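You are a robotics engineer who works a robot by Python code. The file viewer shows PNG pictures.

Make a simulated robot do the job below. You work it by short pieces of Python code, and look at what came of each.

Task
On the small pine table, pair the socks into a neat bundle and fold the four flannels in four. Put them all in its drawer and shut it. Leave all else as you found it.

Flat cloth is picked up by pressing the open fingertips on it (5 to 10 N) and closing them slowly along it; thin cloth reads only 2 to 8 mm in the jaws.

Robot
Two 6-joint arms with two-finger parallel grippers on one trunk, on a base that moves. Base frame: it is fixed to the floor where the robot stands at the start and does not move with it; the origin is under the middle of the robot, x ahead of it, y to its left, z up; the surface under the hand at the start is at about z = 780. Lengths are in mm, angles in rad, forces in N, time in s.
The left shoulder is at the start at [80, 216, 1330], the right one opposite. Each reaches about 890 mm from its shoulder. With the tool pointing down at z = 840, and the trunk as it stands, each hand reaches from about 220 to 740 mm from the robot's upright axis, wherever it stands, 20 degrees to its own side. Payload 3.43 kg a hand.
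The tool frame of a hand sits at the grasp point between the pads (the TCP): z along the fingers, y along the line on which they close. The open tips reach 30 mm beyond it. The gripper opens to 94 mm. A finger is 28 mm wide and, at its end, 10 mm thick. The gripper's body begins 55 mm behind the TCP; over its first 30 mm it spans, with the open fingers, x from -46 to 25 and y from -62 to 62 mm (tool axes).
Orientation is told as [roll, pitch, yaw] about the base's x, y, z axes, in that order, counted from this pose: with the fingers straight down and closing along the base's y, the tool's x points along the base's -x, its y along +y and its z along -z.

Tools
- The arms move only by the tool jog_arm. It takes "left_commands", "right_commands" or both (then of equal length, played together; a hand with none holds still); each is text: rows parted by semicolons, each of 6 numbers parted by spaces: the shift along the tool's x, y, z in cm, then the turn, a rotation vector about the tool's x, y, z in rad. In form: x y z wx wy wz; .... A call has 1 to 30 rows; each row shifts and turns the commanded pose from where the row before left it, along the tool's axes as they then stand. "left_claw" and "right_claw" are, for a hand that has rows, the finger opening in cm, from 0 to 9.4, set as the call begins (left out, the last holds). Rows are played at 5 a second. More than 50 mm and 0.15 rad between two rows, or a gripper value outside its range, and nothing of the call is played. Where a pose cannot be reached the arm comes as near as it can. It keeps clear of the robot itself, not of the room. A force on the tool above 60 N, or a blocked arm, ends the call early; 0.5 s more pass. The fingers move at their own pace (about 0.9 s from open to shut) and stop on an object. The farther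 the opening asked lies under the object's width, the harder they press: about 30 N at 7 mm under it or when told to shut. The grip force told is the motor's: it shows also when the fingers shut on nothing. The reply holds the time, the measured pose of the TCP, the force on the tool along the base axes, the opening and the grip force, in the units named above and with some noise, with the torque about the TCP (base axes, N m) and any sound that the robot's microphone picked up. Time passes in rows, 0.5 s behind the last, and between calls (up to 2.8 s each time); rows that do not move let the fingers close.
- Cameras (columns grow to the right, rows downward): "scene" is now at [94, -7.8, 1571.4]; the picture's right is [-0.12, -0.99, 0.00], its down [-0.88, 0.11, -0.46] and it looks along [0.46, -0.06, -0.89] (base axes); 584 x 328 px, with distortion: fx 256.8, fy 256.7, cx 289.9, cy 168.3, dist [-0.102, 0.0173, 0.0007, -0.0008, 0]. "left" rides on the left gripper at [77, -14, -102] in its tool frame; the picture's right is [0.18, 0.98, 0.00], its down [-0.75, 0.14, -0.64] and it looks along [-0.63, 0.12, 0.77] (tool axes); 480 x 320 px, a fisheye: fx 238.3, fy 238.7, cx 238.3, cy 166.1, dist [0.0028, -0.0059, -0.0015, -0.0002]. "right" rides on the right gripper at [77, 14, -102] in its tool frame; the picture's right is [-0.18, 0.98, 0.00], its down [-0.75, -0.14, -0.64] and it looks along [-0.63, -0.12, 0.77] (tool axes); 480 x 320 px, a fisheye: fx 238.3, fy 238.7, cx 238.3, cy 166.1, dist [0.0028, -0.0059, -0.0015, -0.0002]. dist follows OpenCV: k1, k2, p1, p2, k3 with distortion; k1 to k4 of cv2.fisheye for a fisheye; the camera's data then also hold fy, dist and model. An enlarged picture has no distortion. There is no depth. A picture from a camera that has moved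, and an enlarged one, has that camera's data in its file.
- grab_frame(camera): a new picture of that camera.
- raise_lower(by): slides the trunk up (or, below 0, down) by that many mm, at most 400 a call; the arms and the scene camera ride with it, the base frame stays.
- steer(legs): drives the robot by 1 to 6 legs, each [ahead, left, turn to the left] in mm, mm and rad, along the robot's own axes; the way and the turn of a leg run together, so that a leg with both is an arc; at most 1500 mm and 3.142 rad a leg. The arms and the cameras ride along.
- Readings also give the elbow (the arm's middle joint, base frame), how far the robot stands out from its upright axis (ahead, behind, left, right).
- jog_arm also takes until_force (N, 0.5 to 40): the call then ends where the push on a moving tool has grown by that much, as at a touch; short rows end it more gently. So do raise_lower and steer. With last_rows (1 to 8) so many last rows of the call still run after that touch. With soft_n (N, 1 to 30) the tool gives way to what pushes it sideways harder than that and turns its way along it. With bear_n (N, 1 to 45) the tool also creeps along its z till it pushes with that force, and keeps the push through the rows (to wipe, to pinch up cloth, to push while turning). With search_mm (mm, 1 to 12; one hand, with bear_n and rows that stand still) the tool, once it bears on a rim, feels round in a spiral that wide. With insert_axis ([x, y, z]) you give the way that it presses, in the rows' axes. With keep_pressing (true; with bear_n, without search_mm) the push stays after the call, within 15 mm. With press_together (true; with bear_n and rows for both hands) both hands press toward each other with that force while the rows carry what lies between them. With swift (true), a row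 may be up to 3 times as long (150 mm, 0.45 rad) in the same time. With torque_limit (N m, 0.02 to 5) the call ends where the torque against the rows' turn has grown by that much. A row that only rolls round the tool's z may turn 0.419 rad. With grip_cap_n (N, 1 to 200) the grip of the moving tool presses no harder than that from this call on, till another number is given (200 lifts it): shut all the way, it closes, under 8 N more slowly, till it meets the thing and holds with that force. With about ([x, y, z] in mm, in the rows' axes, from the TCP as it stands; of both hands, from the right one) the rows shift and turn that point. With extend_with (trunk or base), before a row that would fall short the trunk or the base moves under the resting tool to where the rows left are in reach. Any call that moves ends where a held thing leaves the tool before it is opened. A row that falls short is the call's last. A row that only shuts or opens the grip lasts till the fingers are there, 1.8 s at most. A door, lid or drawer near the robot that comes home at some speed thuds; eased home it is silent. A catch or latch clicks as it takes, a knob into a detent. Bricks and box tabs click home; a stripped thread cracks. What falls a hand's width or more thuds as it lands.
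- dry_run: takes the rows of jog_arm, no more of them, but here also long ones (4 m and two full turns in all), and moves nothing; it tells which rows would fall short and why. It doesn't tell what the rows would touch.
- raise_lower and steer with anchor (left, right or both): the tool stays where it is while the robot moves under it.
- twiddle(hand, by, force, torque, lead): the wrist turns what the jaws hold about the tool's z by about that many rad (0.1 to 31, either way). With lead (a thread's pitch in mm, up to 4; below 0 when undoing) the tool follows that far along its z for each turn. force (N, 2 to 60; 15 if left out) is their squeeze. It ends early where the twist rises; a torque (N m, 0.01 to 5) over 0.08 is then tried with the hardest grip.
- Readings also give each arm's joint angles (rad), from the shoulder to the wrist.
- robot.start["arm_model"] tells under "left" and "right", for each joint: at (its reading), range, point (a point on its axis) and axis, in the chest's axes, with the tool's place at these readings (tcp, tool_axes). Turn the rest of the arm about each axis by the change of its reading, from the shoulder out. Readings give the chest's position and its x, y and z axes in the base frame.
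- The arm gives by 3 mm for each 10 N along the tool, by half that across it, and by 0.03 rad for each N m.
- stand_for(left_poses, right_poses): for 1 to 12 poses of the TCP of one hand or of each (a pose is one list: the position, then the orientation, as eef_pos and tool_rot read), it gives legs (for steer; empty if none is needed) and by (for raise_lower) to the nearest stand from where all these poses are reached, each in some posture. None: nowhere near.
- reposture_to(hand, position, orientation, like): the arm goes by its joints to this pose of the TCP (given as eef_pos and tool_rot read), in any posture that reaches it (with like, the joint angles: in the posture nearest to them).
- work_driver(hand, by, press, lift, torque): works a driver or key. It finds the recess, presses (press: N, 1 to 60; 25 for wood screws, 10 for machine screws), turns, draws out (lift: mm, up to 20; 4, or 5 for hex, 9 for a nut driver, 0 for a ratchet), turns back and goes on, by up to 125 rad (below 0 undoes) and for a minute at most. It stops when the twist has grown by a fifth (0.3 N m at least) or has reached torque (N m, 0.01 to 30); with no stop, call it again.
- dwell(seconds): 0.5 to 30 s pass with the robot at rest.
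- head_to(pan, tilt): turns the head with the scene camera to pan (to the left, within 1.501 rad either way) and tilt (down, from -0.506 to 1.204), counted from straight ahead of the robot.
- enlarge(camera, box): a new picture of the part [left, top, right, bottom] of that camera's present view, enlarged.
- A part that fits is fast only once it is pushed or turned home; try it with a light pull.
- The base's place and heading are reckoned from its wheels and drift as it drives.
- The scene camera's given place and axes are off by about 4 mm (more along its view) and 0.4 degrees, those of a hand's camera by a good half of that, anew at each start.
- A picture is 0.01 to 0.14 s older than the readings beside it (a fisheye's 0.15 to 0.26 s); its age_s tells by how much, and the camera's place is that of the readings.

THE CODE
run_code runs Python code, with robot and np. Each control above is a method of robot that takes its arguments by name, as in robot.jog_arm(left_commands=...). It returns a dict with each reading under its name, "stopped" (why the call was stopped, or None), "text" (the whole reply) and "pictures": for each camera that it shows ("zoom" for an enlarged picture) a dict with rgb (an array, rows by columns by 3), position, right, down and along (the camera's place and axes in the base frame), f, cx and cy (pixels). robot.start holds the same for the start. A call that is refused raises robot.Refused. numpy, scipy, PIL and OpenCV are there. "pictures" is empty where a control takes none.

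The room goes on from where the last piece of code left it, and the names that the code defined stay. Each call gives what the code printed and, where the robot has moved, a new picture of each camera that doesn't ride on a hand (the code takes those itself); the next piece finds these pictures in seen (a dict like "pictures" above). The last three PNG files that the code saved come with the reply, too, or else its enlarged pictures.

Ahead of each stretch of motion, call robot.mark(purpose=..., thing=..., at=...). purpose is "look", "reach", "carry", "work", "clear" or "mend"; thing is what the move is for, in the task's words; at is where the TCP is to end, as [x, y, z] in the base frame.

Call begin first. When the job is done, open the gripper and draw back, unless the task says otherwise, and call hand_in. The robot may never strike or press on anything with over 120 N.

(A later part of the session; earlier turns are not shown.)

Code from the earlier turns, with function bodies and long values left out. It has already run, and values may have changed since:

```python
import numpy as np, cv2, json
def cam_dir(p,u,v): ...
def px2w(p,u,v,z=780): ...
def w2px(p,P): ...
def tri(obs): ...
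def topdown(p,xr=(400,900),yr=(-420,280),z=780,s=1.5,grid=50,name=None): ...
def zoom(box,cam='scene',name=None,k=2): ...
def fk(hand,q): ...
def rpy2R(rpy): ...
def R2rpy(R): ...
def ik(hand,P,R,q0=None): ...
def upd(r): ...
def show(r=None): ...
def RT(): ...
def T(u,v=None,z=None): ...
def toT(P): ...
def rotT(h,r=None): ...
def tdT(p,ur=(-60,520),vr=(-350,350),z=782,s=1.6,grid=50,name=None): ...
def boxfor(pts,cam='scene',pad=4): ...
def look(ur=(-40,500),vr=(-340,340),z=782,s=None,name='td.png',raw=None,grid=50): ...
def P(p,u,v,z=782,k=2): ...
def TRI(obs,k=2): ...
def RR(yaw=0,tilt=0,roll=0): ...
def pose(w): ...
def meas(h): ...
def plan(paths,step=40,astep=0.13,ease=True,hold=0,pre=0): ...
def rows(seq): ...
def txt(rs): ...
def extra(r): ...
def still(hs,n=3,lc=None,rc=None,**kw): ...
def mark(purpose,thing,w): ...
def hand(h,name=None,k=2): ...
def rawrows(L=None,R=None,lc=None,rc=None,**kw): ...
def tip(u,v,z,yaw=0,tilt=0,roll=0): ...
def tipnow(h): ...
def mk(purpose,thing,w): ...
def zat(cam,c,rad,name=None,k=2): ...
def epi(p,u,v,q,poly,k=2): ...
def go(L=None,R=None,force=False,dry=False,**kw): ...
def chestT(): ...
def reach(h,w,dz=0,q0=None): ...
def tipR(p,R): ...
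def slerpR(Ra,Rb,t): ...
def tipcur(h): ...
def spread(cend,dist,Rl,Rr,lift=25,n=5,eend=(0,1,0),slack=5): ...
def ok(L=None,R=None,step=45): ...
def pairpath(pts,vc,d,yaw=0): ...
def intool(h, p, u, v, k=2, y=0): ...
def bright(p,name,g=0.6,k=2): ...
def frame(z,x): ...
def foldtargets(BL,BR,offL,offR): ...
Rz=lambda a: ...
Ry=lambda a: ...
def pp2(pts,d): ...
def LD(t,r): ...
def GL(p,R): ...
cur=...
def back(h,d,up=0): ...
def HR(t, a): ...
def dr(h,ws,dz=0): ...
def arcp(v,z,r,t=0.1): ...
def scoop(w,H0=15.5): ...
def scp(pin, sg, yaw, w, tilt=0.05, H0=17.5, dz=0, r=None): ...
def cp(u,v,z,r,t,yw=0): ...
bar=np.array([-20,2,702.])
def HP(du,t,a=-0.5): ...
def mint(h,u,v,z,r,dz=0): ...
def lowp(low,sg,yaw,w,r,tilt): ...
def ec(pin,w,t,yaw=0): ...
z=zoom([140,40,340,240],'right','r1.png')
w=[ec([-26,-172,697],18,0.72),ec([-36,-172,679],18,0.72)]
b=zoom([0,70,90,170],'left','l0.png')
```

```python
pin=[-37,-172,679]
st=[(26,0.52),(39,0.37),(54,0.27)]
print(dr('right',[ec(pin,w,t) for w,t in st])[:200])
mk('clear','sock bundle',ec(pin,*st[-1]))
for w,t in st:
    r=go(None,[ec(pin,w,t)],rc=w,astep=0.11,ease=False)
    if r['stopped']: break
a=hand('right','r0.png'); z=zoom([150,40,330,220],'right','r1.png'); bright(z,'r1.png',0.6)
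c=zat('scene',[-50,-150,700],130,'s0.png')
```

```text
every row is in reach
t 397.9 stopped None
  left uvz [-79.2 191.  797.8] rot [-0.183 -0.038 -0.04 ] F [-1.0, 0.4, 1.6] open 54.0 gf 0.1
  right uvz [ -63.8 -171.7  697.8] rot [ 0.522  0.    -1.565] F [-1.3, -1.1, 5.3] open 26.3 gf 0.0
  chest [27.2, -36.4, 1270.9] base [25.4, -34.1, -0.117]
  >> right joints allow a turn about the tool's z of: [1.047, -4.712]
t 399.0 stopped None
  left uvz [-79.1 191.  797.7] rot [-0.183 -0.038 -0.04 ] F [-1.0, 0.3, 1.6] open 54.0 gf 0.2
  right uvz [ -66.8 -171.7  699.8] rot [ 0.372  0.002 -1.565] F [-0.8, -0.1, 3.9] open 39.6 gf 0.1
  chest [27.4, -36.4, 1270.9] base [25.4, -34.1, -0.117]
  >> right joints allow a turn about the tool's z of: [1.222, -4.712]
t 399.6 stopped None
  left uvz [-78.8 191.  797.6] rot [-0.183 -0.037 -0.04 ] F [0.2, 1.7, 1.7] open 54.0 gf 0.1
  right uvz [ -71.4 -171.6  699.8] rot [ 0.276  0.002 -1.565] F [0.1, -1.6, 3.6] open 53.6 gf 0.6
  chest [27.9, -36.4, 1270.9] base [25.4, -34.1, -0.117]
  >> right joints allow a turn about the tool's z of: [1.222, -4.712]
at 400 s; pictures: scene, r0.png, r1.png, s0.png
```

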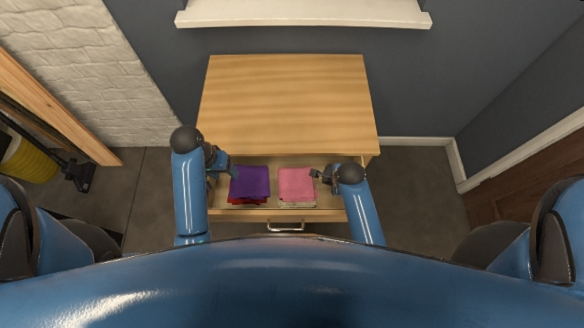

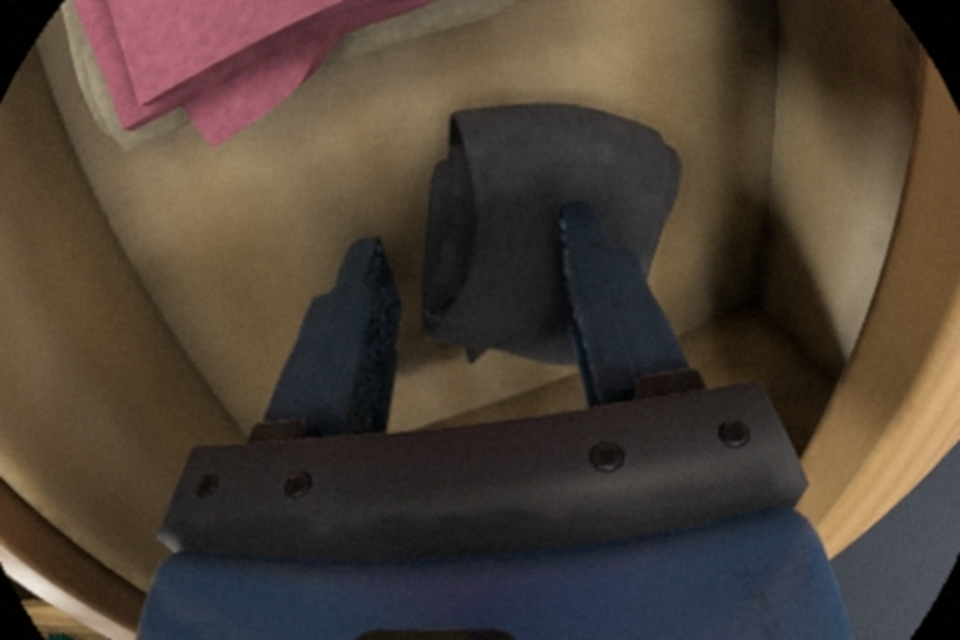

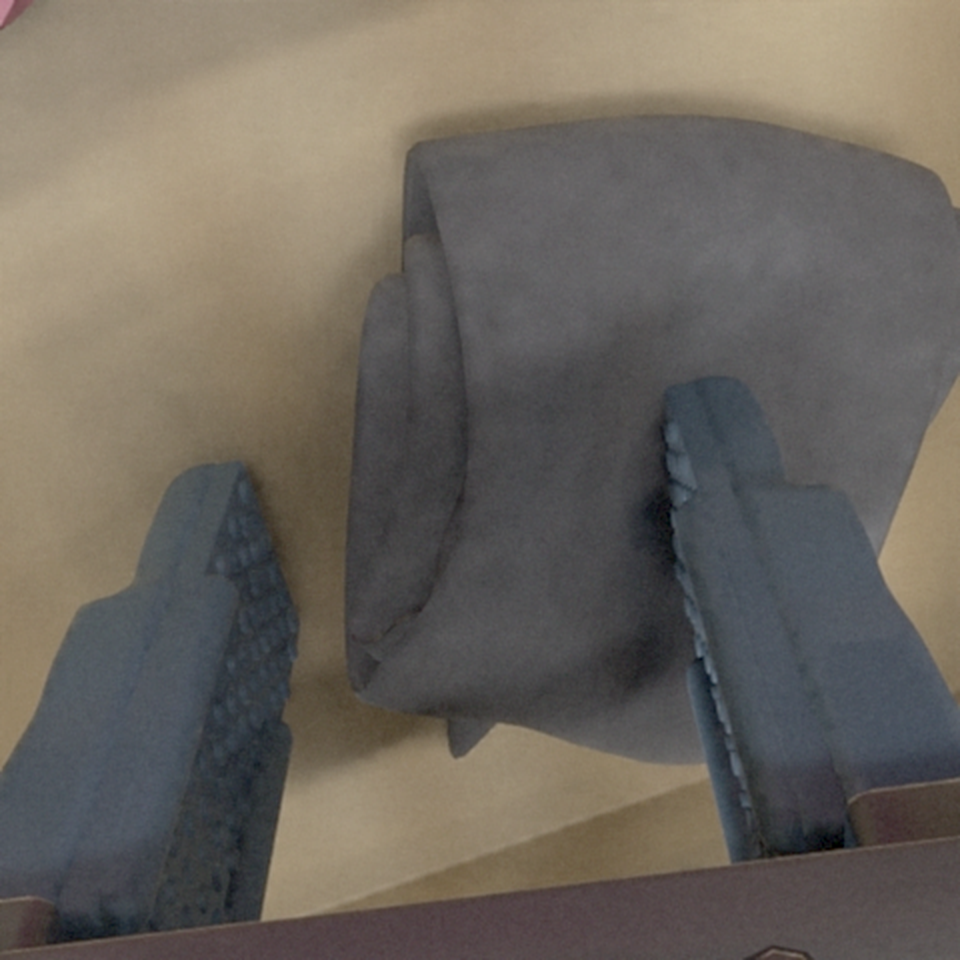

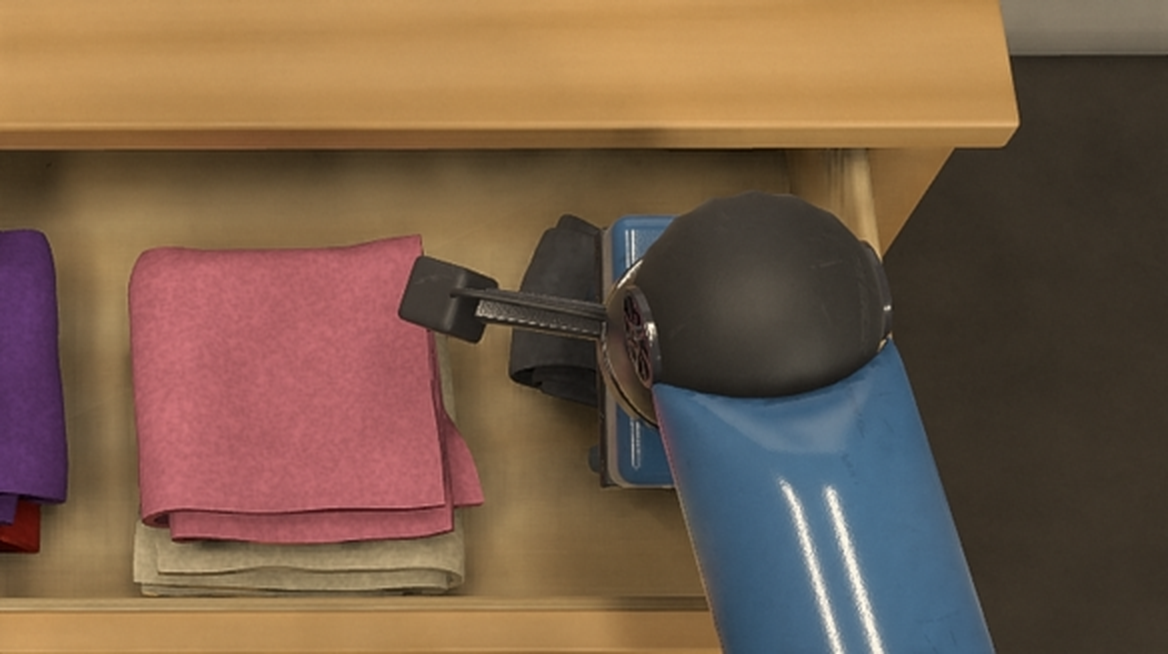

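```python
print(bar)
RZ=np.diag([-1,-1,1.])
def HP2(du,t,a=-0.5):
    R=HR(t,a)@RZ; return tipR(bar-[du,0,0]+12*R[:,2],R)
def bk(w,d): return (w[0]-d*w[1][:,2],w[1])
up1=ec([-55,-172,730],54,0.27); up2=ec([-100,-165,800],54,0.3)
for a_ in (-0.5,-0.7,-0.3,0):
  for t0 in (0.3,0.45,0.6):
    w=[up1,up2,bk(HP2(215,t0,a_),95),HP2(215,t0,a_),HP2(120,0.6,a_),HP2(30,0.8,a_),HP2(0,0.87,a_)]
    print(a_,t0,dr('right',w)[:260].replace('\n',' | '))
print(r['text'])
```

```text
[-20.   2. 702.]
-0.5 0.3 every row is in reach
-0.5 0.45 right hand would fall short: row 3, 4 (row 3: the arm would meet the robot's body; short by 4.0 mm and 0.017 rad; another posture of the arm reaches the last pose; with extend_with the robot looks for a place from which the rows are in reach)
-0.5 0.6 right hand would fall short: row 3, 4 (row 3: the arm would meet the robot's body; short by 38.0 mm and 0.122 rad; another posture of the arm reaches the last pose; with extend_with the robot looks for a place from which the rows are in reach)
-0.7 0.3 every row is in reach
-0.7 0.45 every row is in reach
-0.7 0.6 every row is in reach
-0.3 0.3 right hand would fall short: row 3 (row 3: the arm would meet the robot's body; short by 6.0 mm and 0.017 rad; another posture of the arm reaches the last pose; with extend_with the robot looks for a place from which the rows are in reach)
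-0.3 0.45 right hand would fall short: row 3, 4 (row 3: the arm would meet the robot's body; short by 46.0 mm and 0.087 rad; another posture of the arm reaches the last pose; with extend_with the robot looks for a place from which the rows are in reach)
-0.3 0.6 right hand would fall short: row 3, 4, 5 (row 3: the arm would meet the robot's body; short by 75.0 mm and 0.157 rad; another posture of the arm reaches the last pose; with extend_with the robot looks for a place from which the rows are in reach)
0 0.3 right hand would fall short: row 3, 4, 5 (row 3: the arm would meet the robot's body; short by 58.0 mm and 0.0 rad; another posture of the arm reaches the last pose; with extend_with the robot looks for a place from which the rows are in reach)
0 0.45 right hand would fall short: row 3, 4, 5 (row 3: the arm would meet the robot's body; short by 87.0 mm and 0.07 rad; another posture of the arm reaches the last pose; with extend_with the robot looks for a place from which the rows are in reach)
0 0.6 right hand would fall short: row 3, 4, 5 (row 3: the arm would meet the robot's body; short by 112.0 mm and 0.14 rad; another posture of the arm reaches the last pose; with extend_with the robot looks for a place from which the rows are in reach)
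t: 399.6
left_eef_pos: [441.3, 118.9, 797.6]
left_tool_rot: [-0.183, -0.037, -0.157]
left_force: [0.2, 1.7, 1.7]
left_ft_torque: [-0.17, -0.01, 0.05]
left_opening: 54.0
left_gripper_force: 0.1
left_joint angles: [0.079, -0.098, 0.0, 2.079, 0.202, -1.958, -0.044]
left_elbow: [133.0, 168.0, 907.0]
right_eef_pos: [406.4, -242.1, 699.8]
right_tool_rot: [0.276, 0.002, -1.682]
right_force: [0.1, -1.6, 3.6]
right_ft_torque: [0.22, 0.11, -0.02]
right_opening: 53.6
right_gripper_force: 0.6
right_joint angles: [-0.204, -0.239, 0.0, 1.885, -0.054, -1.375, 1.773]
right_elbow: [32.0, -264.0, 910.0]
right joints allow a turn about the tool's z of: [1.222, -4.712]
trunk travel left (down, up): [-602.0, 238.0]
robot x, y, heading: [25.4, -34.1, -0.117]
stands out: [440.0, 380.0, 360.0, 360.0]
chest position: [27.9, -36.4, 1270.9]
chest axes: [[0.9932, -0.1164, -0.0006], [0.1164, 0.9932, -0.0001], [0.0006, 0.0001, 1.0]]
head pan, tilt: [-0.002, 1.148]
at 400 s; pictures: scene
```

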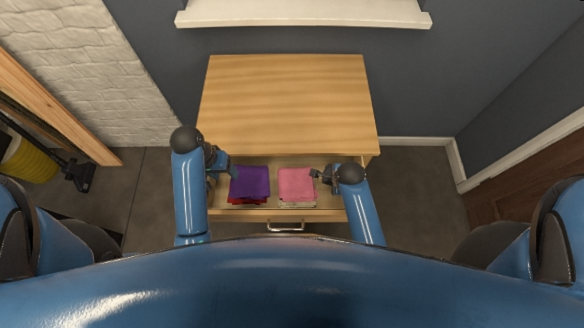

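```python
a_,t0=-0.62,0.45
up1=ec([-48,-172,725],54,0.27); up2=ec([-95,-165,805],54,0.3)
pre=bk(HP2(215,t0,a_),100)
print(pre[0], HP2(215,t0,a_)[0])
w=[up1,up2,(pre[0]+[35,-45,35],pre[1])]
print(dr('right',w+[pre,HP2(215,t0,a_),HP2(120,0.6,a_),HP2(30,0.8,a_),HP2(0,0.88,a_)])[:260])
Lw=[cp(-100,215,810,-0.15,0.2,0),cp(-130,290,830,-0.1,0.3,0)]
print(dr('left',Lw)[:260])
```

```text
[-276.77307116  -66.56214894  788.47683076] [-241.3721634    -8.45863289  715.19138096]
every row is in reach
every row is in reach
at 400 s; pictures: scene
```

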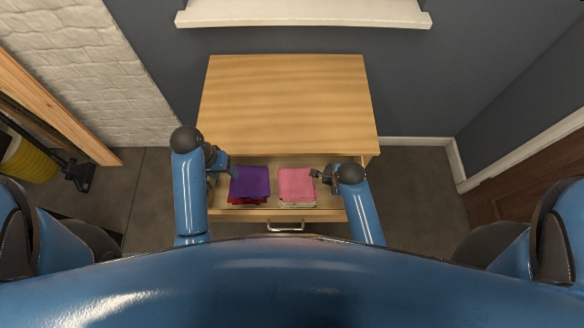

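```python
mk('clear','sock bundle',ec([-130,-160,815],54,0.33))
r=go(Lw,[up1,ec([-85,-168,795],54,0.29),ec([-130,-160,815],54,0.33)],step=25)
a=hand('right','r0.png'); b=hand('left','l0.png')
c=zat('scene',[-80,0,690],200,'s0.png')
```

```text
Traceback (most recent call last):
  File "code216", line 2, in <module>
    r=go(Lw,[up1,ec([-85,-168,795],54,0.29),ec([-130,-160,815],54,0.33)],step=25)
  File "code31", line 7, in go
    pl_=plan(paths,kw.get('step',40),kw.get('astep',0.13),kw.get('ease',True),kw.get('hold',0),kw.get('pre',0))
  File "code11", line 27, in plan
    F[h]=(PchipInterpolator(s,X),Rm)
          ~~~~~~~~~~~~~~~~~^^^^^
ValueError: The length of `y` along `axis`=0 doesn't match the length of `x`
at 400 s; pictures: none, as the robot has not moved
```

```python
Lw=[cp(-85,197,790,-0.17,0.05,0),cp(-108,240,815,-0.14,0.2,0),cp(-130,290,830,-0.1,0.3,0)]
r=go(Lw,[up1,ec([-85,-168,795],54,0.29),ec([-130,-160,815],54,0.33)],step=25)
a=hand('right','r0.png'); b=hand('left','l0.png')
c=zat('scene',[-80,0,690],200,'s0.png')
```

```text
Traceback (most recent call last):
  File "code217", line 2, in <module>
    r=go(Lw,[up1,ec([-85,-168,795],54,0.29),ec([-130,-160,815],54,0.33)],step=25)
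  File "code31", line 15, in go
    if 'every row is in reach' not in t: raise RuntimeError(t)
                                         ^^^^^^^^^^^^^^^^^^^^^
RuntimeError: left hand would fall short: row 3 (row 3: joint 5 at its end (1 is at the shoulder); short by 8.0 mm and 0.0 rad; another posture of the arm reaches the last pose; with extend_with the robot looks for a place from which the rows are in reach)
at 400 s; pictures: scene
```

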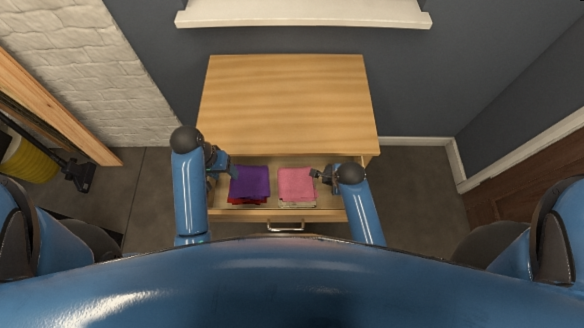

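```python
Lw=[cp(-80,197,780,-0.17,0.1,0),cp(-100,240,808,-0.14,0.27,0),cp(-120,290,825,-0.1,0.38,0)]
r=go(Lw,[up1,ec([-85,-168,795],54,0.29),ec([-130,-160,815],54,0.33)],step=25)
a=hand('right','r0.png'); b=hand('left','l0.png')
c=zat('scene',[-80,0,690],200,'s0.png')
```

```text
t 402.1 stopped None
  left uvz [-130.8  292.6  852.9] rot [-0.103 -0.368  0.004] F [-0.3, 0.5, 1.3] open 54.0 gf 0.1
  right uvz [-165.2 -160.3  834.2] rot [ 0.33   0.    -1.566] F [-0.8, 0.5, 2.2] open 53.6 gf 0.0
  chest [27.5, -36.4, 1270.9] base [25.4, -34.1, -0.117]
  >> left joints allow a turn about the tool's z of: [2.443, -3.316]
  >> right joints allow a turn about the tool's z of: [1.047, -4.887]
at 402 s; pictures: scene, r0.png, l0.png, s0.png
```

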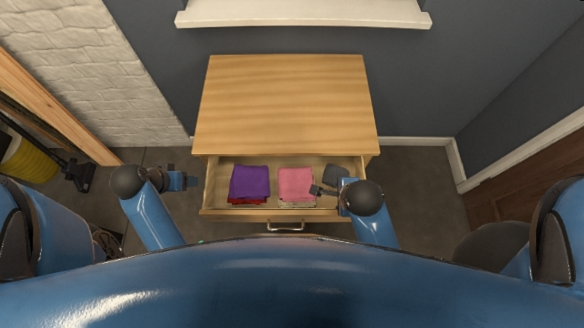

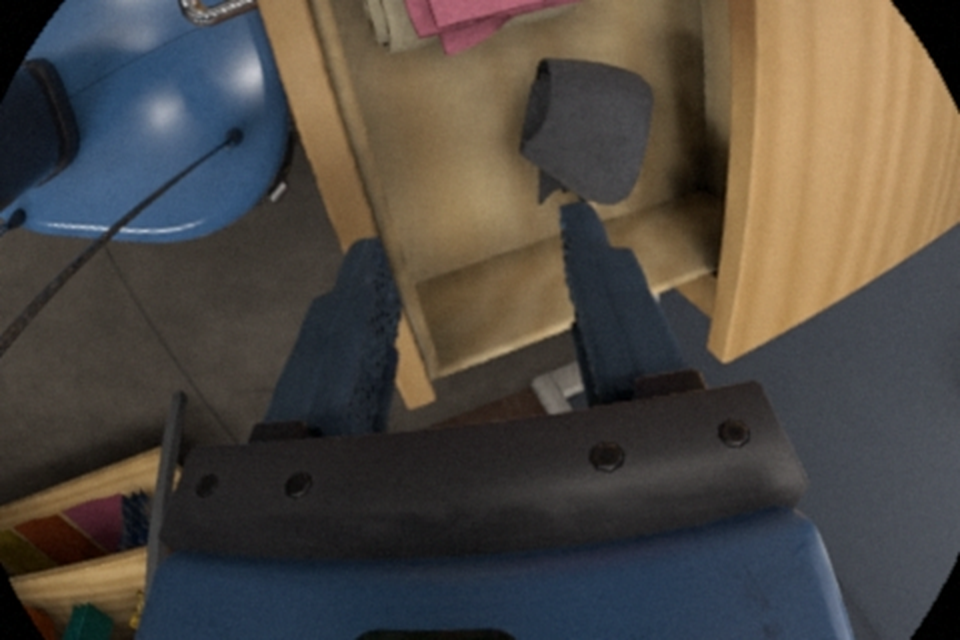

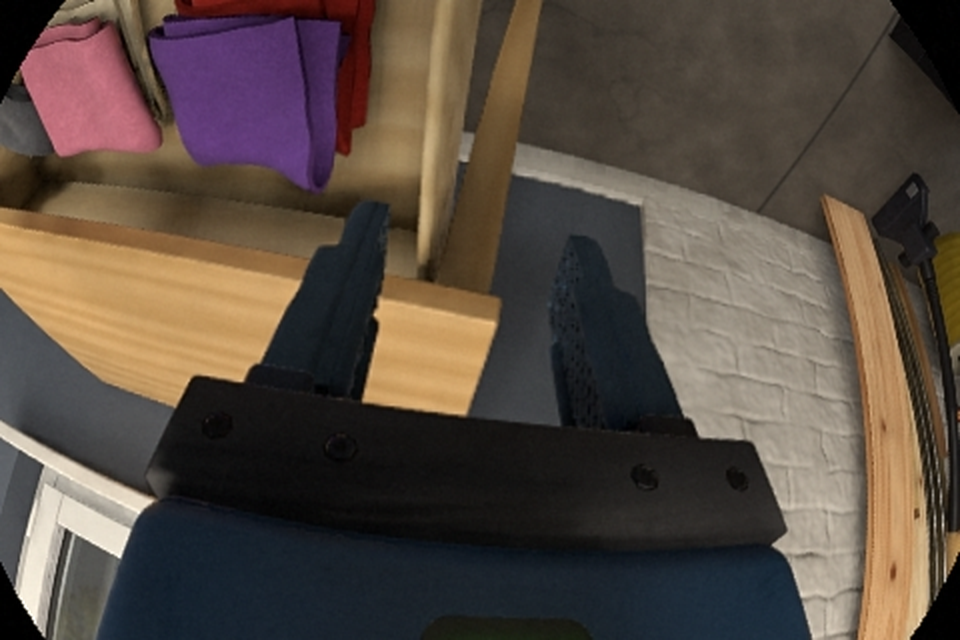

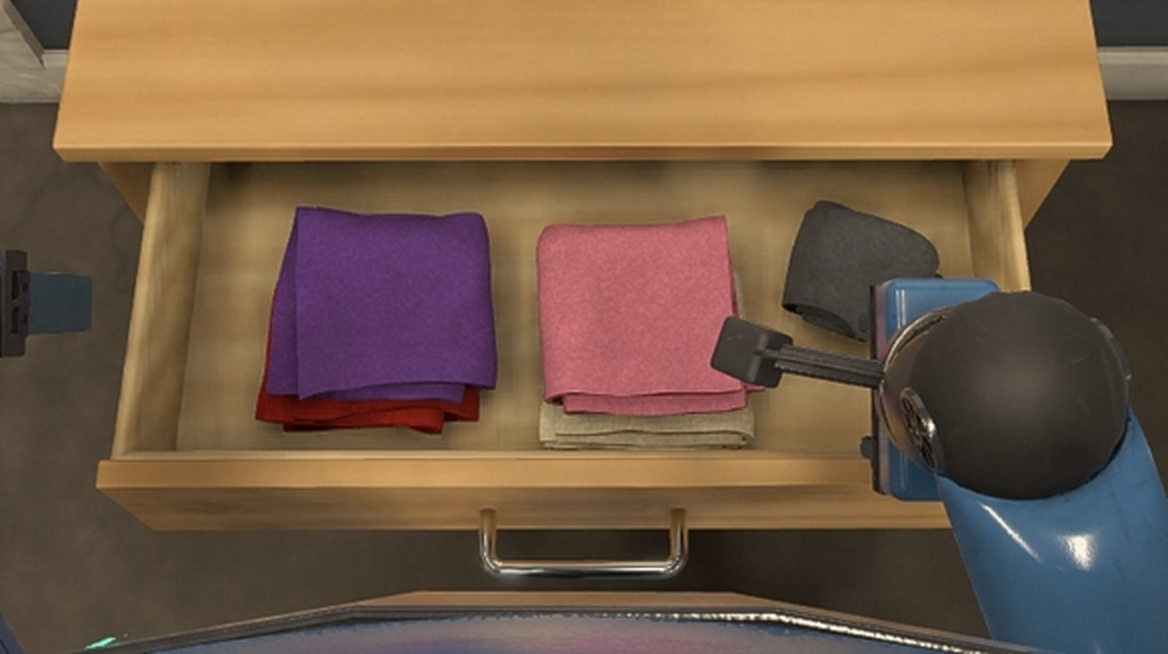

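```python
zr=zoom([235,10,345,120],'right','r1.png'); bright(zr,'r1.png',0.65)
zl=zoom([0,0,200,130],'left','l1.png')
zs=zat('scene',[-80,50,700],115,'s1.png')
```

```text
at 402 s; pictures: r1.png, l1.png, s1.png
```

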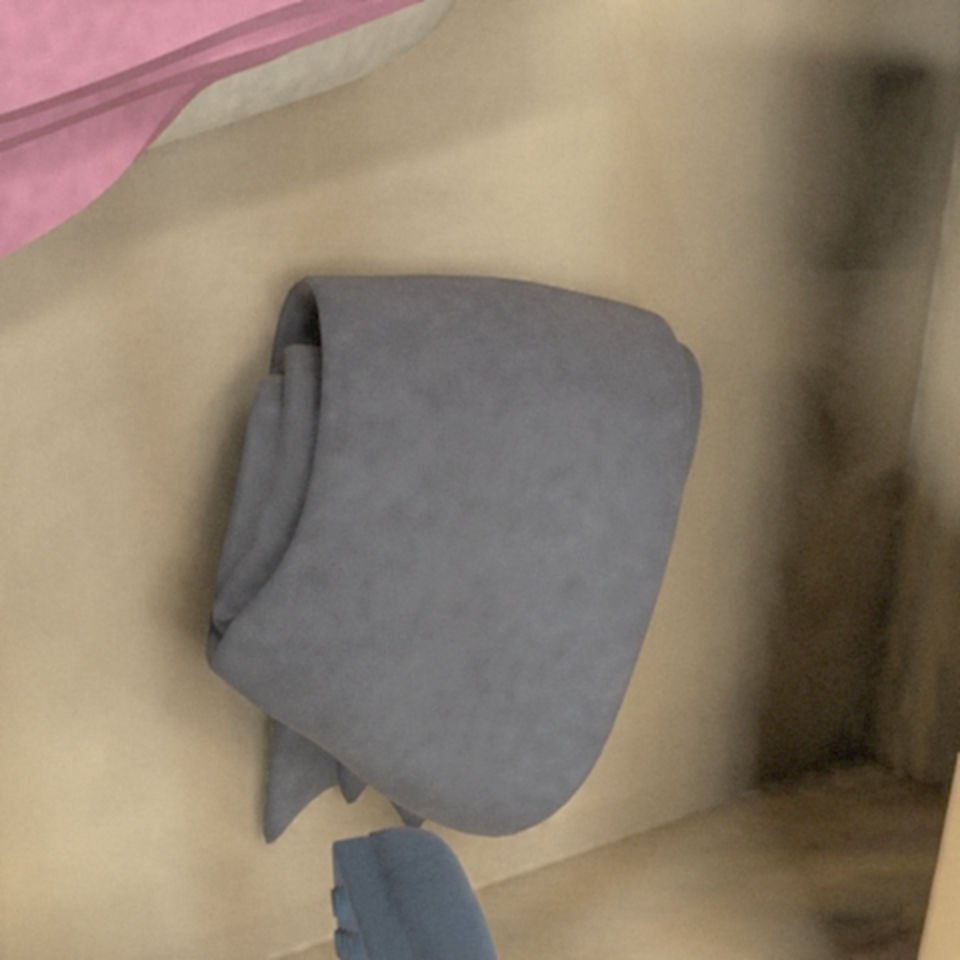

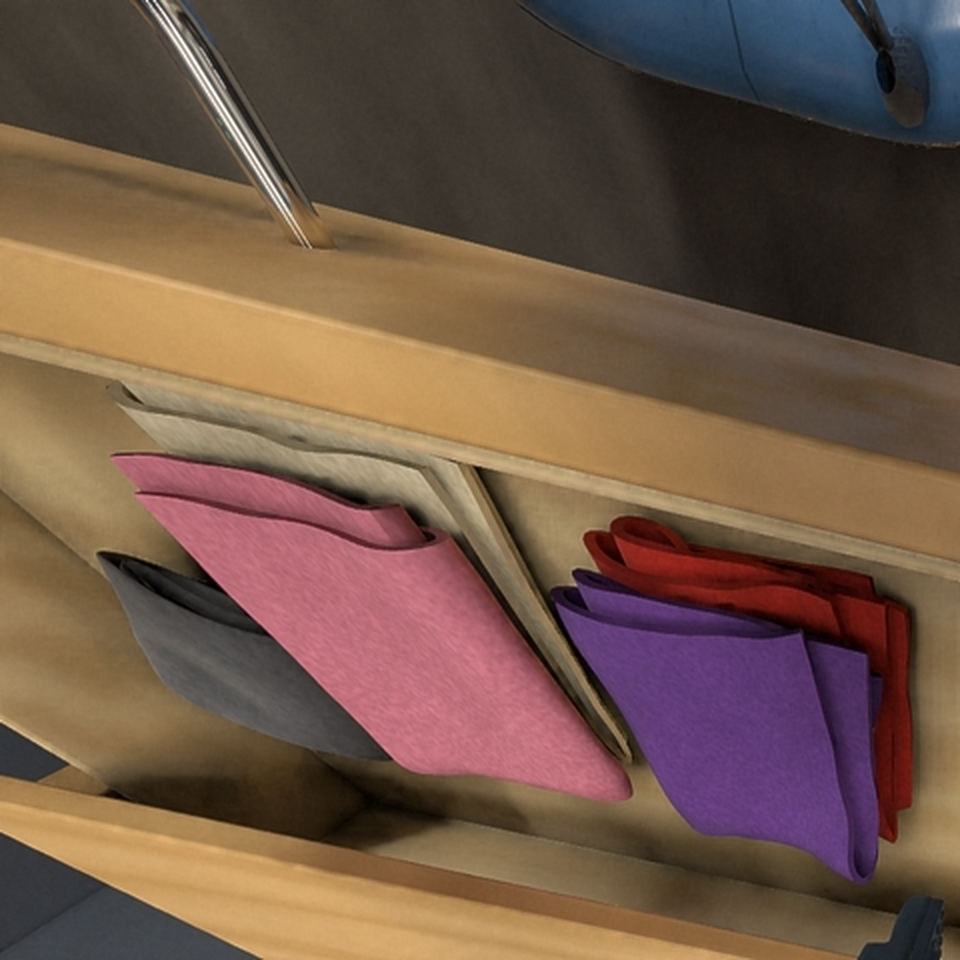

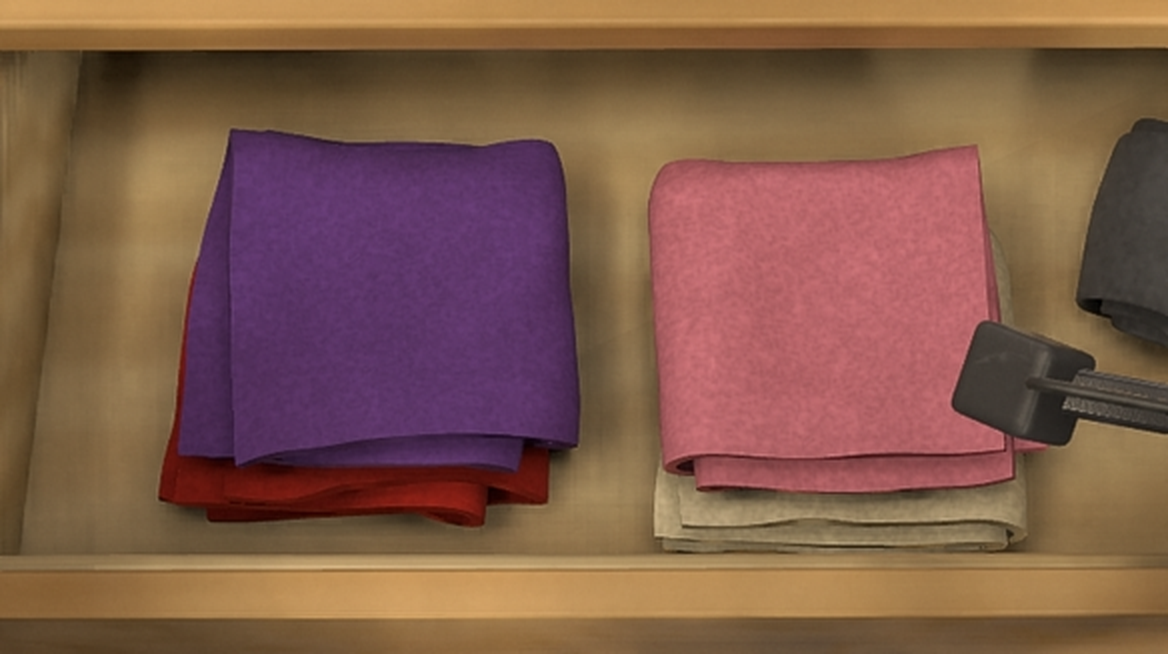

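```python
print('purple back-left',TRI([(zs,231,130),(zl,858,882)]))
print('purple front-left',TRI([(zs,237,465),(zl,802,631)]))
print('purple front-right',TRI([(zs,577,445),(zl,553,592)]))
print('pink back-right',TRI([(zs,976,146),(zl,400,769)]))
print('pink front-right',TRI([(zs,1005,450),(zl,136,492)]))
print('pink front-left',TRI([(zs,667,470),(zl,447,533)]))
for q in [(305,278),(700,370),(500,835),(270,840),(208,655)]: print(q,P(zr,*q,z=675))
cc=zat('scene',[-235,0,702],70,'s1.png')
```

```text
purple back-left (array([-11.8, 177.5, 713.9]), [2.1, 2.1])
purple front-left (array([-130.9,  169.1,  697. ]), [2.7, 2.7])
purple front-right (array([-120.1,   54.4,  689. ]), [1.4, 1.4])
pink back-right (array([-19.6, -85.7, 714.7]), [2.8, 2.8])
pink front-right (array([-126.9,  -92. ,  703.8]), [1.6, 1.6])
pink front-left (array([-131.5,   22.9,  691.3]), [3.1, 3.1])
(305, 278) [ -61.  -124.7  675. ]
(700, 370) [  15.7 -155.2  675. ]
(500, 835) [ -24.7 -233.4  675. ]
(270, 840) [ -76.5 -217.9  675. ]
(208, 655) [ -85.  -178.8  675. ]
at 402 s; pictures: s1.png
```

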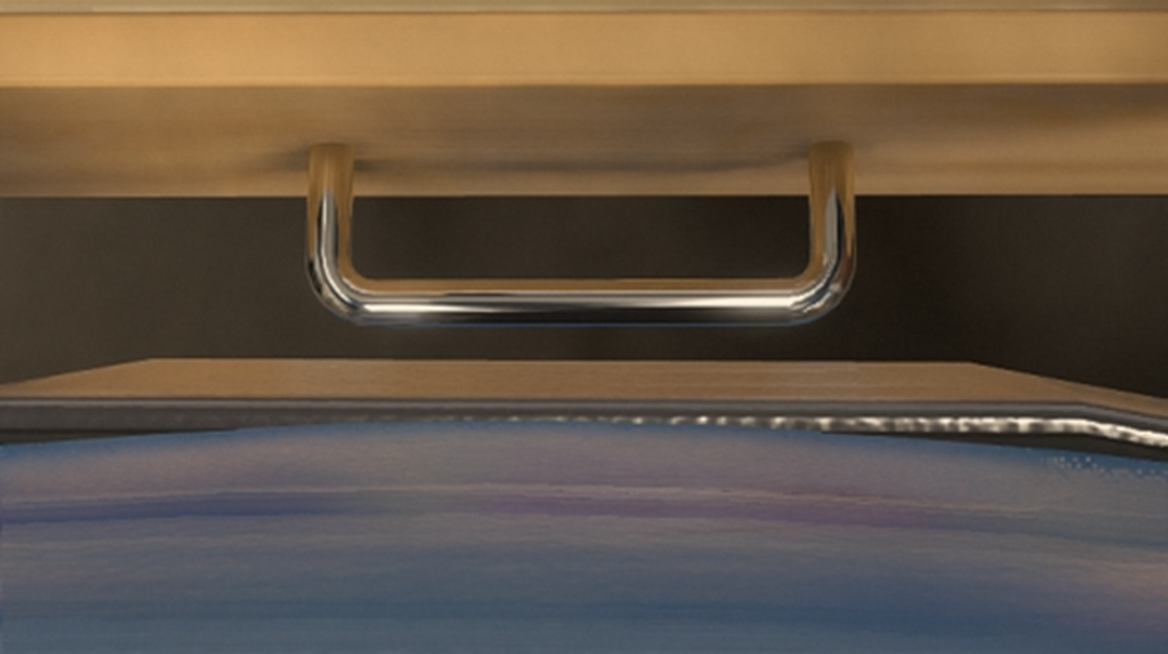

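```python
print('bar seen',P(cc,580,302,z=702),P(cc,330,200,z=702),P(cc,832,200,z=702))
pre=bk(HP2(215,t0,a_),45)
mid=bk(HP2(215,t0,a_),105)
mk('reach','drawer handle',HP2(215,t0,a_))
Rm=slerpR(cur('right')[1],pre[1],0.6) if 'slerpR' in globals() else pre[1]
w=[(np.array([-232,-118,825.]),Rm),(mid[0]+[12,0,0],pre[1]),pre]
print(dr('right',w)[:200])
r=go(None,w,rc=28,step=25)
a=hand('right','r0.png')
```

```text
bar seen [-229.6    1.2  702. ] [-207.7   55.6  702. ] [-207.8  -53.3  702. ]
every row is in reach
t 404.6 stopped None
  left uvz [-130.8  292.4  853.7] rot [-0.101 -0.375  0.004] F [-1.8, 1.5, 1.5] open 54.0 gf 0.1
  right uvz [-258.6  -34.7  747.2] rot [ 0.536  0.548 -1.269] F [-0.5, -0.6, 5.7] open 27.7 gf 0.0
  chest [27.2, -36.6, 1270.9] base [25.4, -34.1, -0.117]
  >> right joints allow a turn about the tool's z of: [0.698, -0.698]
at 405 s; pictures: scene, r0.png
```

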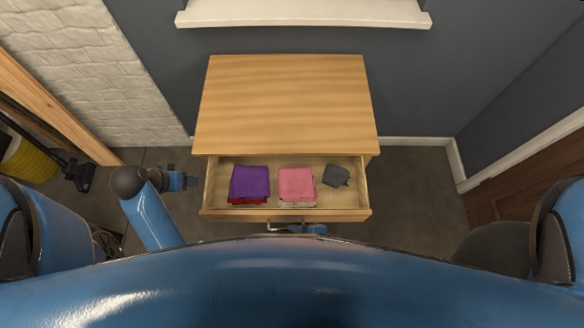

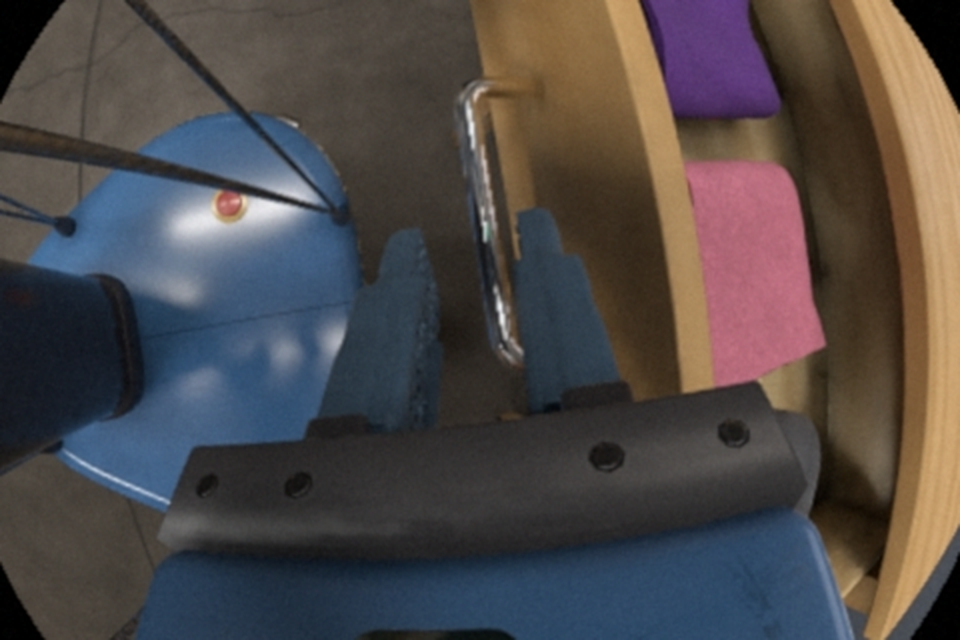

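```python
print(P(a,487,233,z=702),P(a,467,130,z=702),P(a,503,330,z=702))
print(TRI([(a,466,100),(cc,335,290)]), TRI([(a,510,352),(cc,826,292)]))
print([2*np.array(w2px(a,T(np.array([-235,v,702.])))) for v in (45,2,-45)])
c=zat('scene',[-80,0,690],200,'s0.png')
```

```text
[-233.3   -8.   702. ] [-234.9   33.9  702. ] [-232.6  -45.3  702. ]
(array([-224.3,   56. ,  682.3]), [1.2, 1.2]) (array([-226.2,  -53.7,  692. ]), [1.8, 1.8])
[array([462.74218751, 104.84707055]), array([478.85398115, 207.81218596]), array([497.14452862, 330.35560393])]
at 405 s; pictures: s0.png
```

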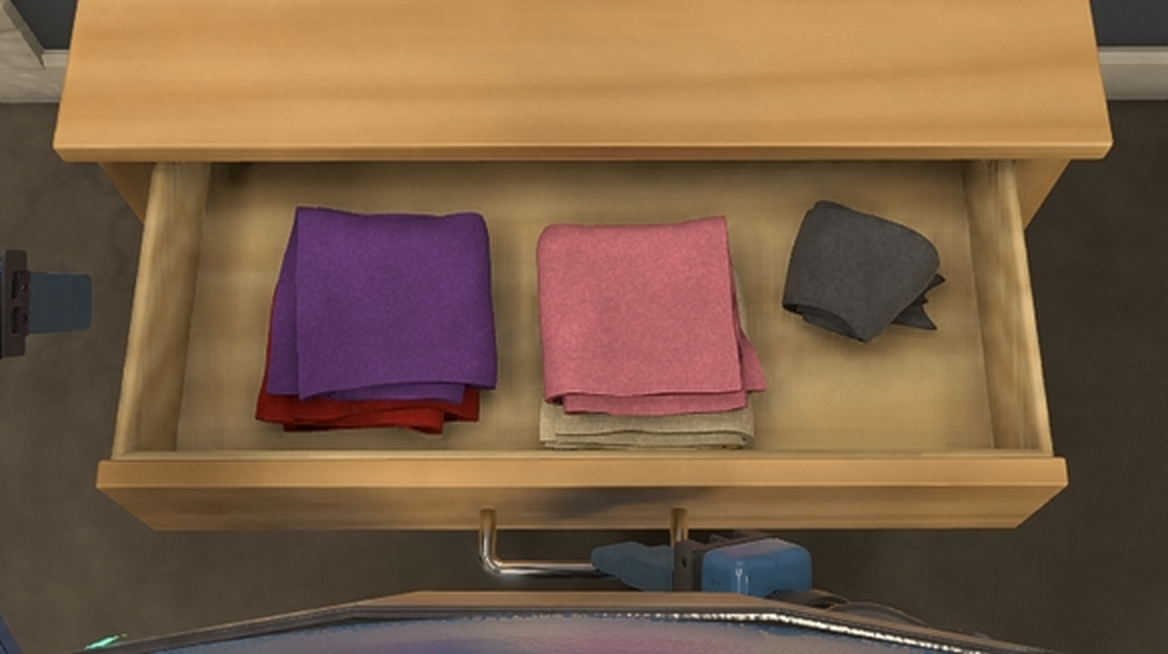

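```python
r=go(None,[HP2(214,t0,a_)],step=12,until_force=10)
if not r['stopped']:
    r=go(None,[HP2(214,t0,a_)],rc=0,hold=1)
a=hand('right','r0.png')
```

```text
t 406.8 stopped None
  left uvz [-130.8  292.5  853.5] rot [-0.103 -0.375  0.004] F [-1.8, 1.6, 1.5] open 54.0 gf 0.0
  right uvz [-241.9   -9.   713.6] rot [ 0.536  0.548 -1.269] F [-0.3, 0.6, 5.4] open 27.7 gf 0.0
  chest [27.4, -36.4, 1270.9] base [25.4, -34.1, -0.117]
  >> right joints allow a turn about the tool's z of: [0.698, -1.047]
t 407.8 stopped None
  left uvz [-130.7  292.5  853.4] rot [-0.103 -0.375  0.004] F [-1.8, 1.6, 1.5] open 54.0 gf 0.1
  right uvz [-240.9   -8.6  714.4] rot [ 0.539  0.551 -1.272] F [2.0, 0.9, 8.3] open 9.7 gf 29.9
  chest [27.4, -36.4, 1270.9] base [25.5, -34.1, -0.117]
  >> right joints allow a turn about the tool's z of: [0.698, -1.047]
at 408 s; pictures: scene, r0.png
```

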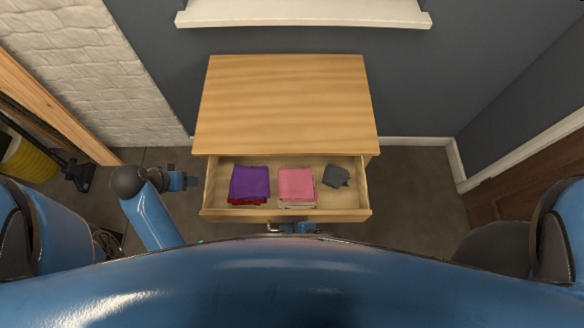

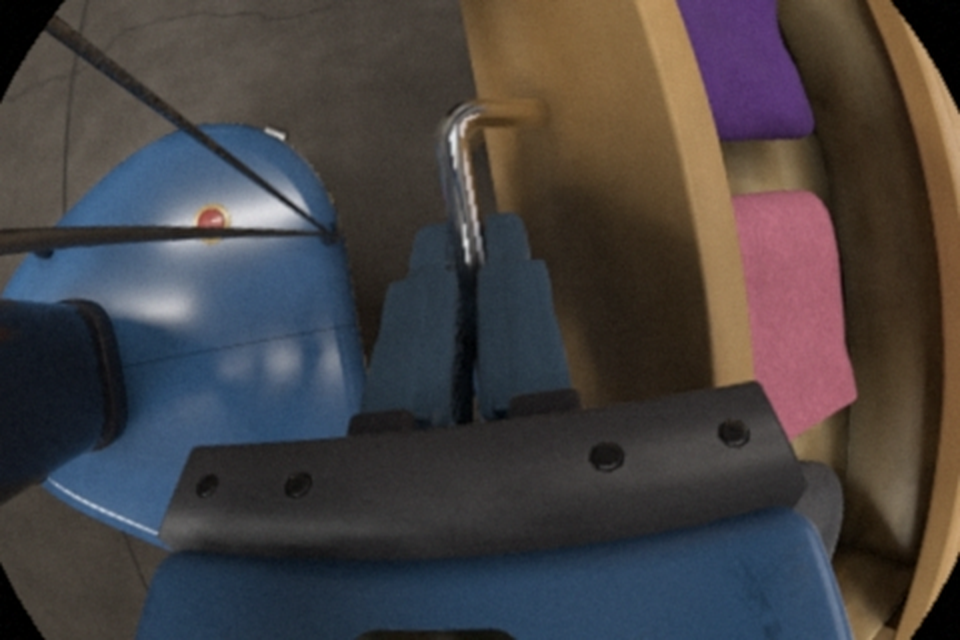

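```python
w=[HP2(160,0.54,a_),HP2(100,0.7,a_),HP2(50,0.87,a_),HP2(15,0.97,a_)]
print(dr('right',w+[HP2(-5,0.98,a_),bk(HP2(0,0.98,a_),60)])[:260])
mk('work','drawer',HP2(0,0.98,a_))
r=go(None,w,step=14)
print(r['text'][-300:])
a=hand('right','r0.png'); b=hand('left','l0.png')
```

```text
every row is in reach
t 411.3 stopped None
  left uvz [-131.5  293.2  853.2] rot [-0.103 -0.375  0.004] F [-1.8, 0.5, 0.8] open 54.0 gf 0.0
  right uvz [-51.4  -7.5 708.4] rot [ 1.052  0.342 -1.042] F [-3.2, 5.7, 5.1] open 9.7 gf 30.1
  chest [27.0, -35.7, 1270.8] base [25.4, -34.1, -0.117]
  >> right joints allow a turn about the tool's z of: [1.92, -4.014]
, -4.014]
trunk travel left (down, up): [-602.0, 238.0]
robot x, y, heading: [25.4, -34.1, -0.117]
stands out: [460.0, 380.0, 380.0, 360.0]
chest position: [27.0, -35.7, 1270.8]
chest axes: [[0.9932, -0.1162, 0.0003], [0.1162, 0.9932, -0.0006], [-0.0002, 0.0006, 1.0]]
head pan, tilt: [-0.002, 1.148]
at 412 s; pictures: scene, r0.png, l0.png
```

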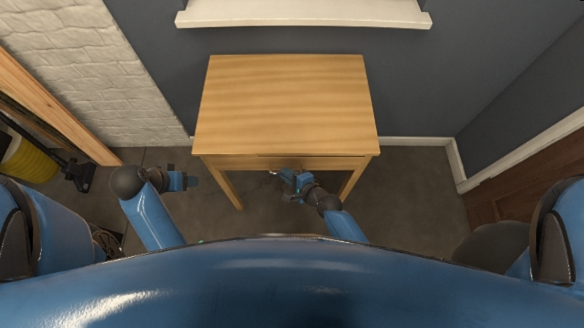

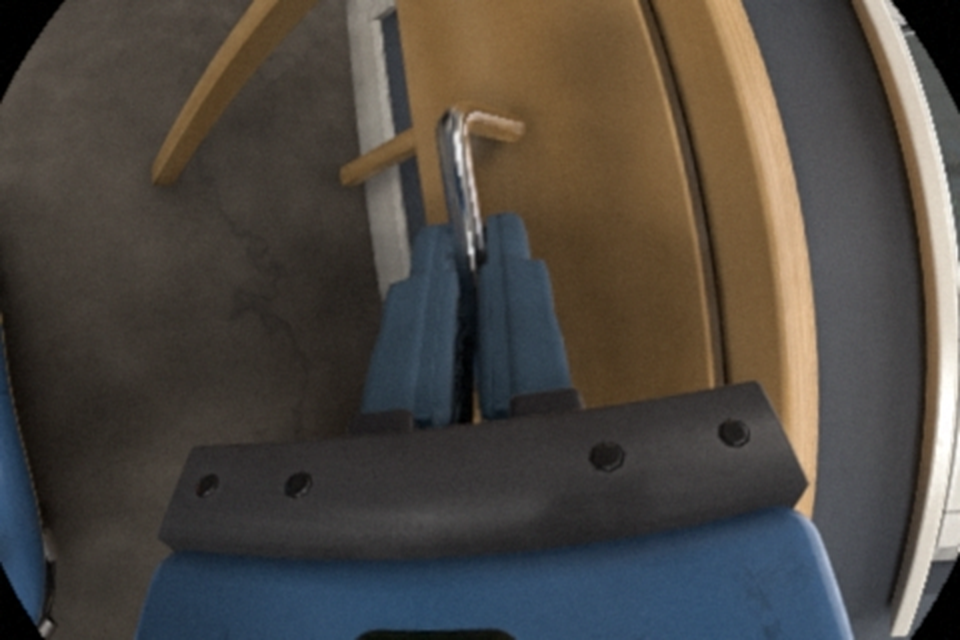

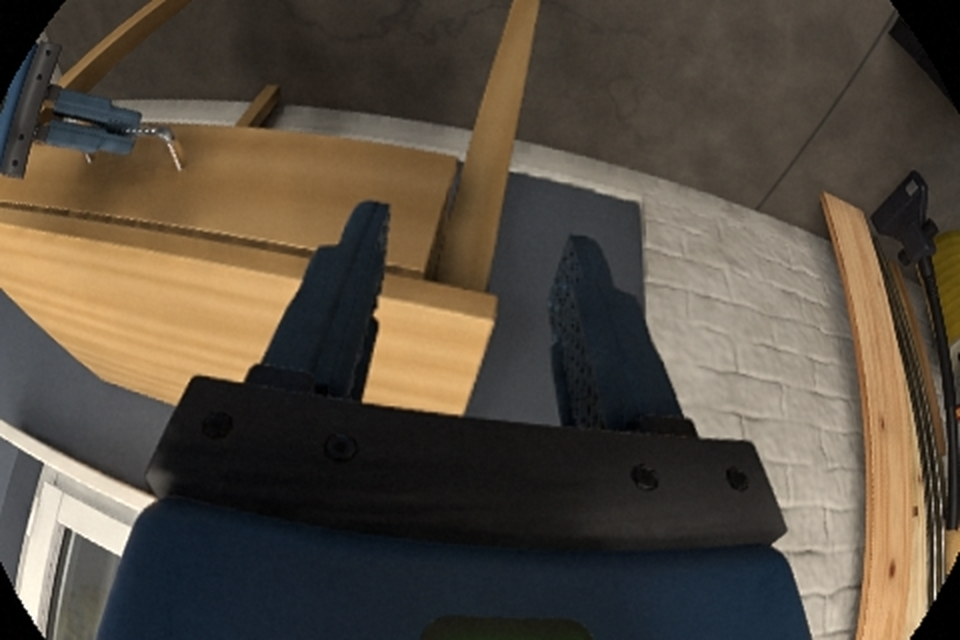

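```python
r=go(None,[HP2(-10,0.99,a_)],step=3,until_force=9,ease=False)
print(r['stopped']); print([l for l in r['text'].split('\n') if 'sound' in l.lower() or 'hear' in l.lower()])
print(HP2(0,0.99,a_)[0])
a=hand('right','r0.png'); b=hand('left','l0.png')
```

```text
t 413.9 stopped stopped in row 9 (right hand): the force on the tool changed by as much as was asked; the commanded pose now lies on the row's line, as far along as the tool got
  left uvz [-131.1  293.1  853.1] rot [-0.103 -0.375  0.004] F [-2.1, 0.4, 0.9] open 54.0 gf 0.1
  right uvz [-31.7  -7.5 708.1] rot [ 1.07   0.337 -1.033] F [-1.9, 4.0, 4.9] open 9.7 gf 30.4
  chest [27.4, -35.8, 1270.8] base [25.7, -34.1, -0.117]
  >> right joints allow a turn about the tool's z of: [1.92, -4.014]
  >> stopped in row 9 (right hand): the force on the tool changed by as much as was asked; the commanded pose now lies on the row's line, as far along as the tool got
stopped in row 9 (right hand): the force on the tool changed by as much as was asked; the commanded pose now lies on the row's line, as far along as the tool got
[]
[-32.2476236   -8.45863289 710.03820342]
at 414 s; pictures: scene, r0.png, l0.png
```

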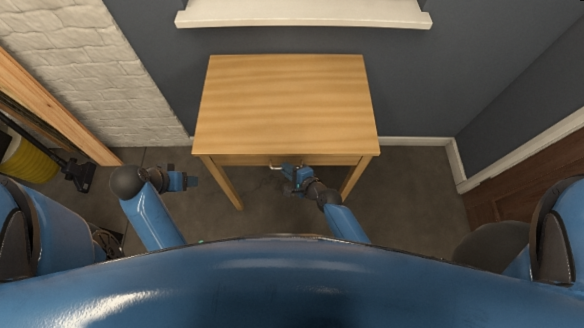

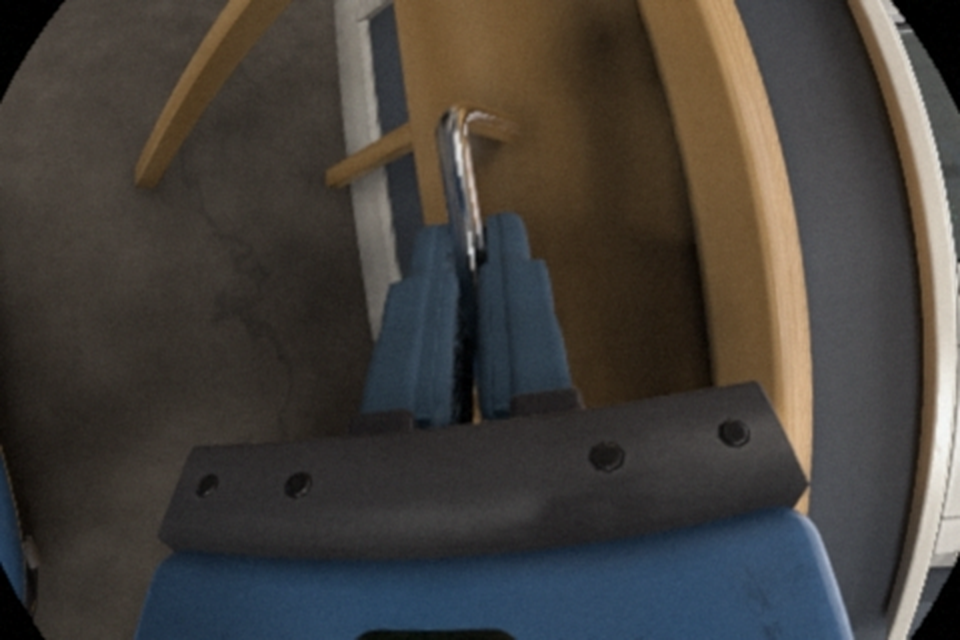

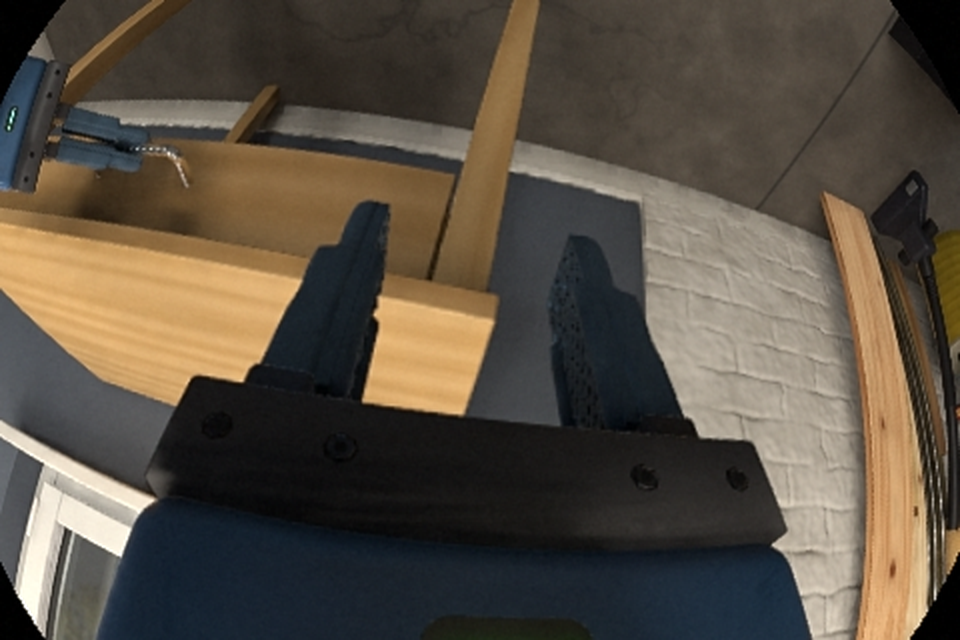

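```python
p,R=cur('right')
pm=meas('right')[0]
end=(pm-110*R[:,2]+[-20,-25,15],R)
mk('clear','drawer',end)
print(dr('right',[(pm-45*R[:,2],R),end])[:200])
r=go(None,[(pm-45*R[:,2],R),end],rc=30,pre=3,step=18)
a=hand('right','r0.png'); zl=zoom([195,55,275,165],'left','l1.png'); bright(zl,'l1.png',0.7)
c=zat('scene',[0,0,730],210,'s0.png')
```

```text
every row is in reach
t 417.4 stopped None
  left uvz [-131.2  292.7  853.2] rot [-0.103 -0.375  0.004] F [-2.5, 0.9, 1.6] open 54.0 gf 0.0
  right uvz [-125.9  -97.6  775.8] rot [ 1.073  0.325 -1.031] F [-1.9, 1.3, 4.2] open 29.9 gf 0.0
  chest [27.3, -36.4, 1270.8] base [25.4, -34.1, -0.117]
  >> right joints allow a turn about the tool's z of: [2.269, -3.665]
at 417 s; pictures: scene, r0.png, l1.png, s0.png
```

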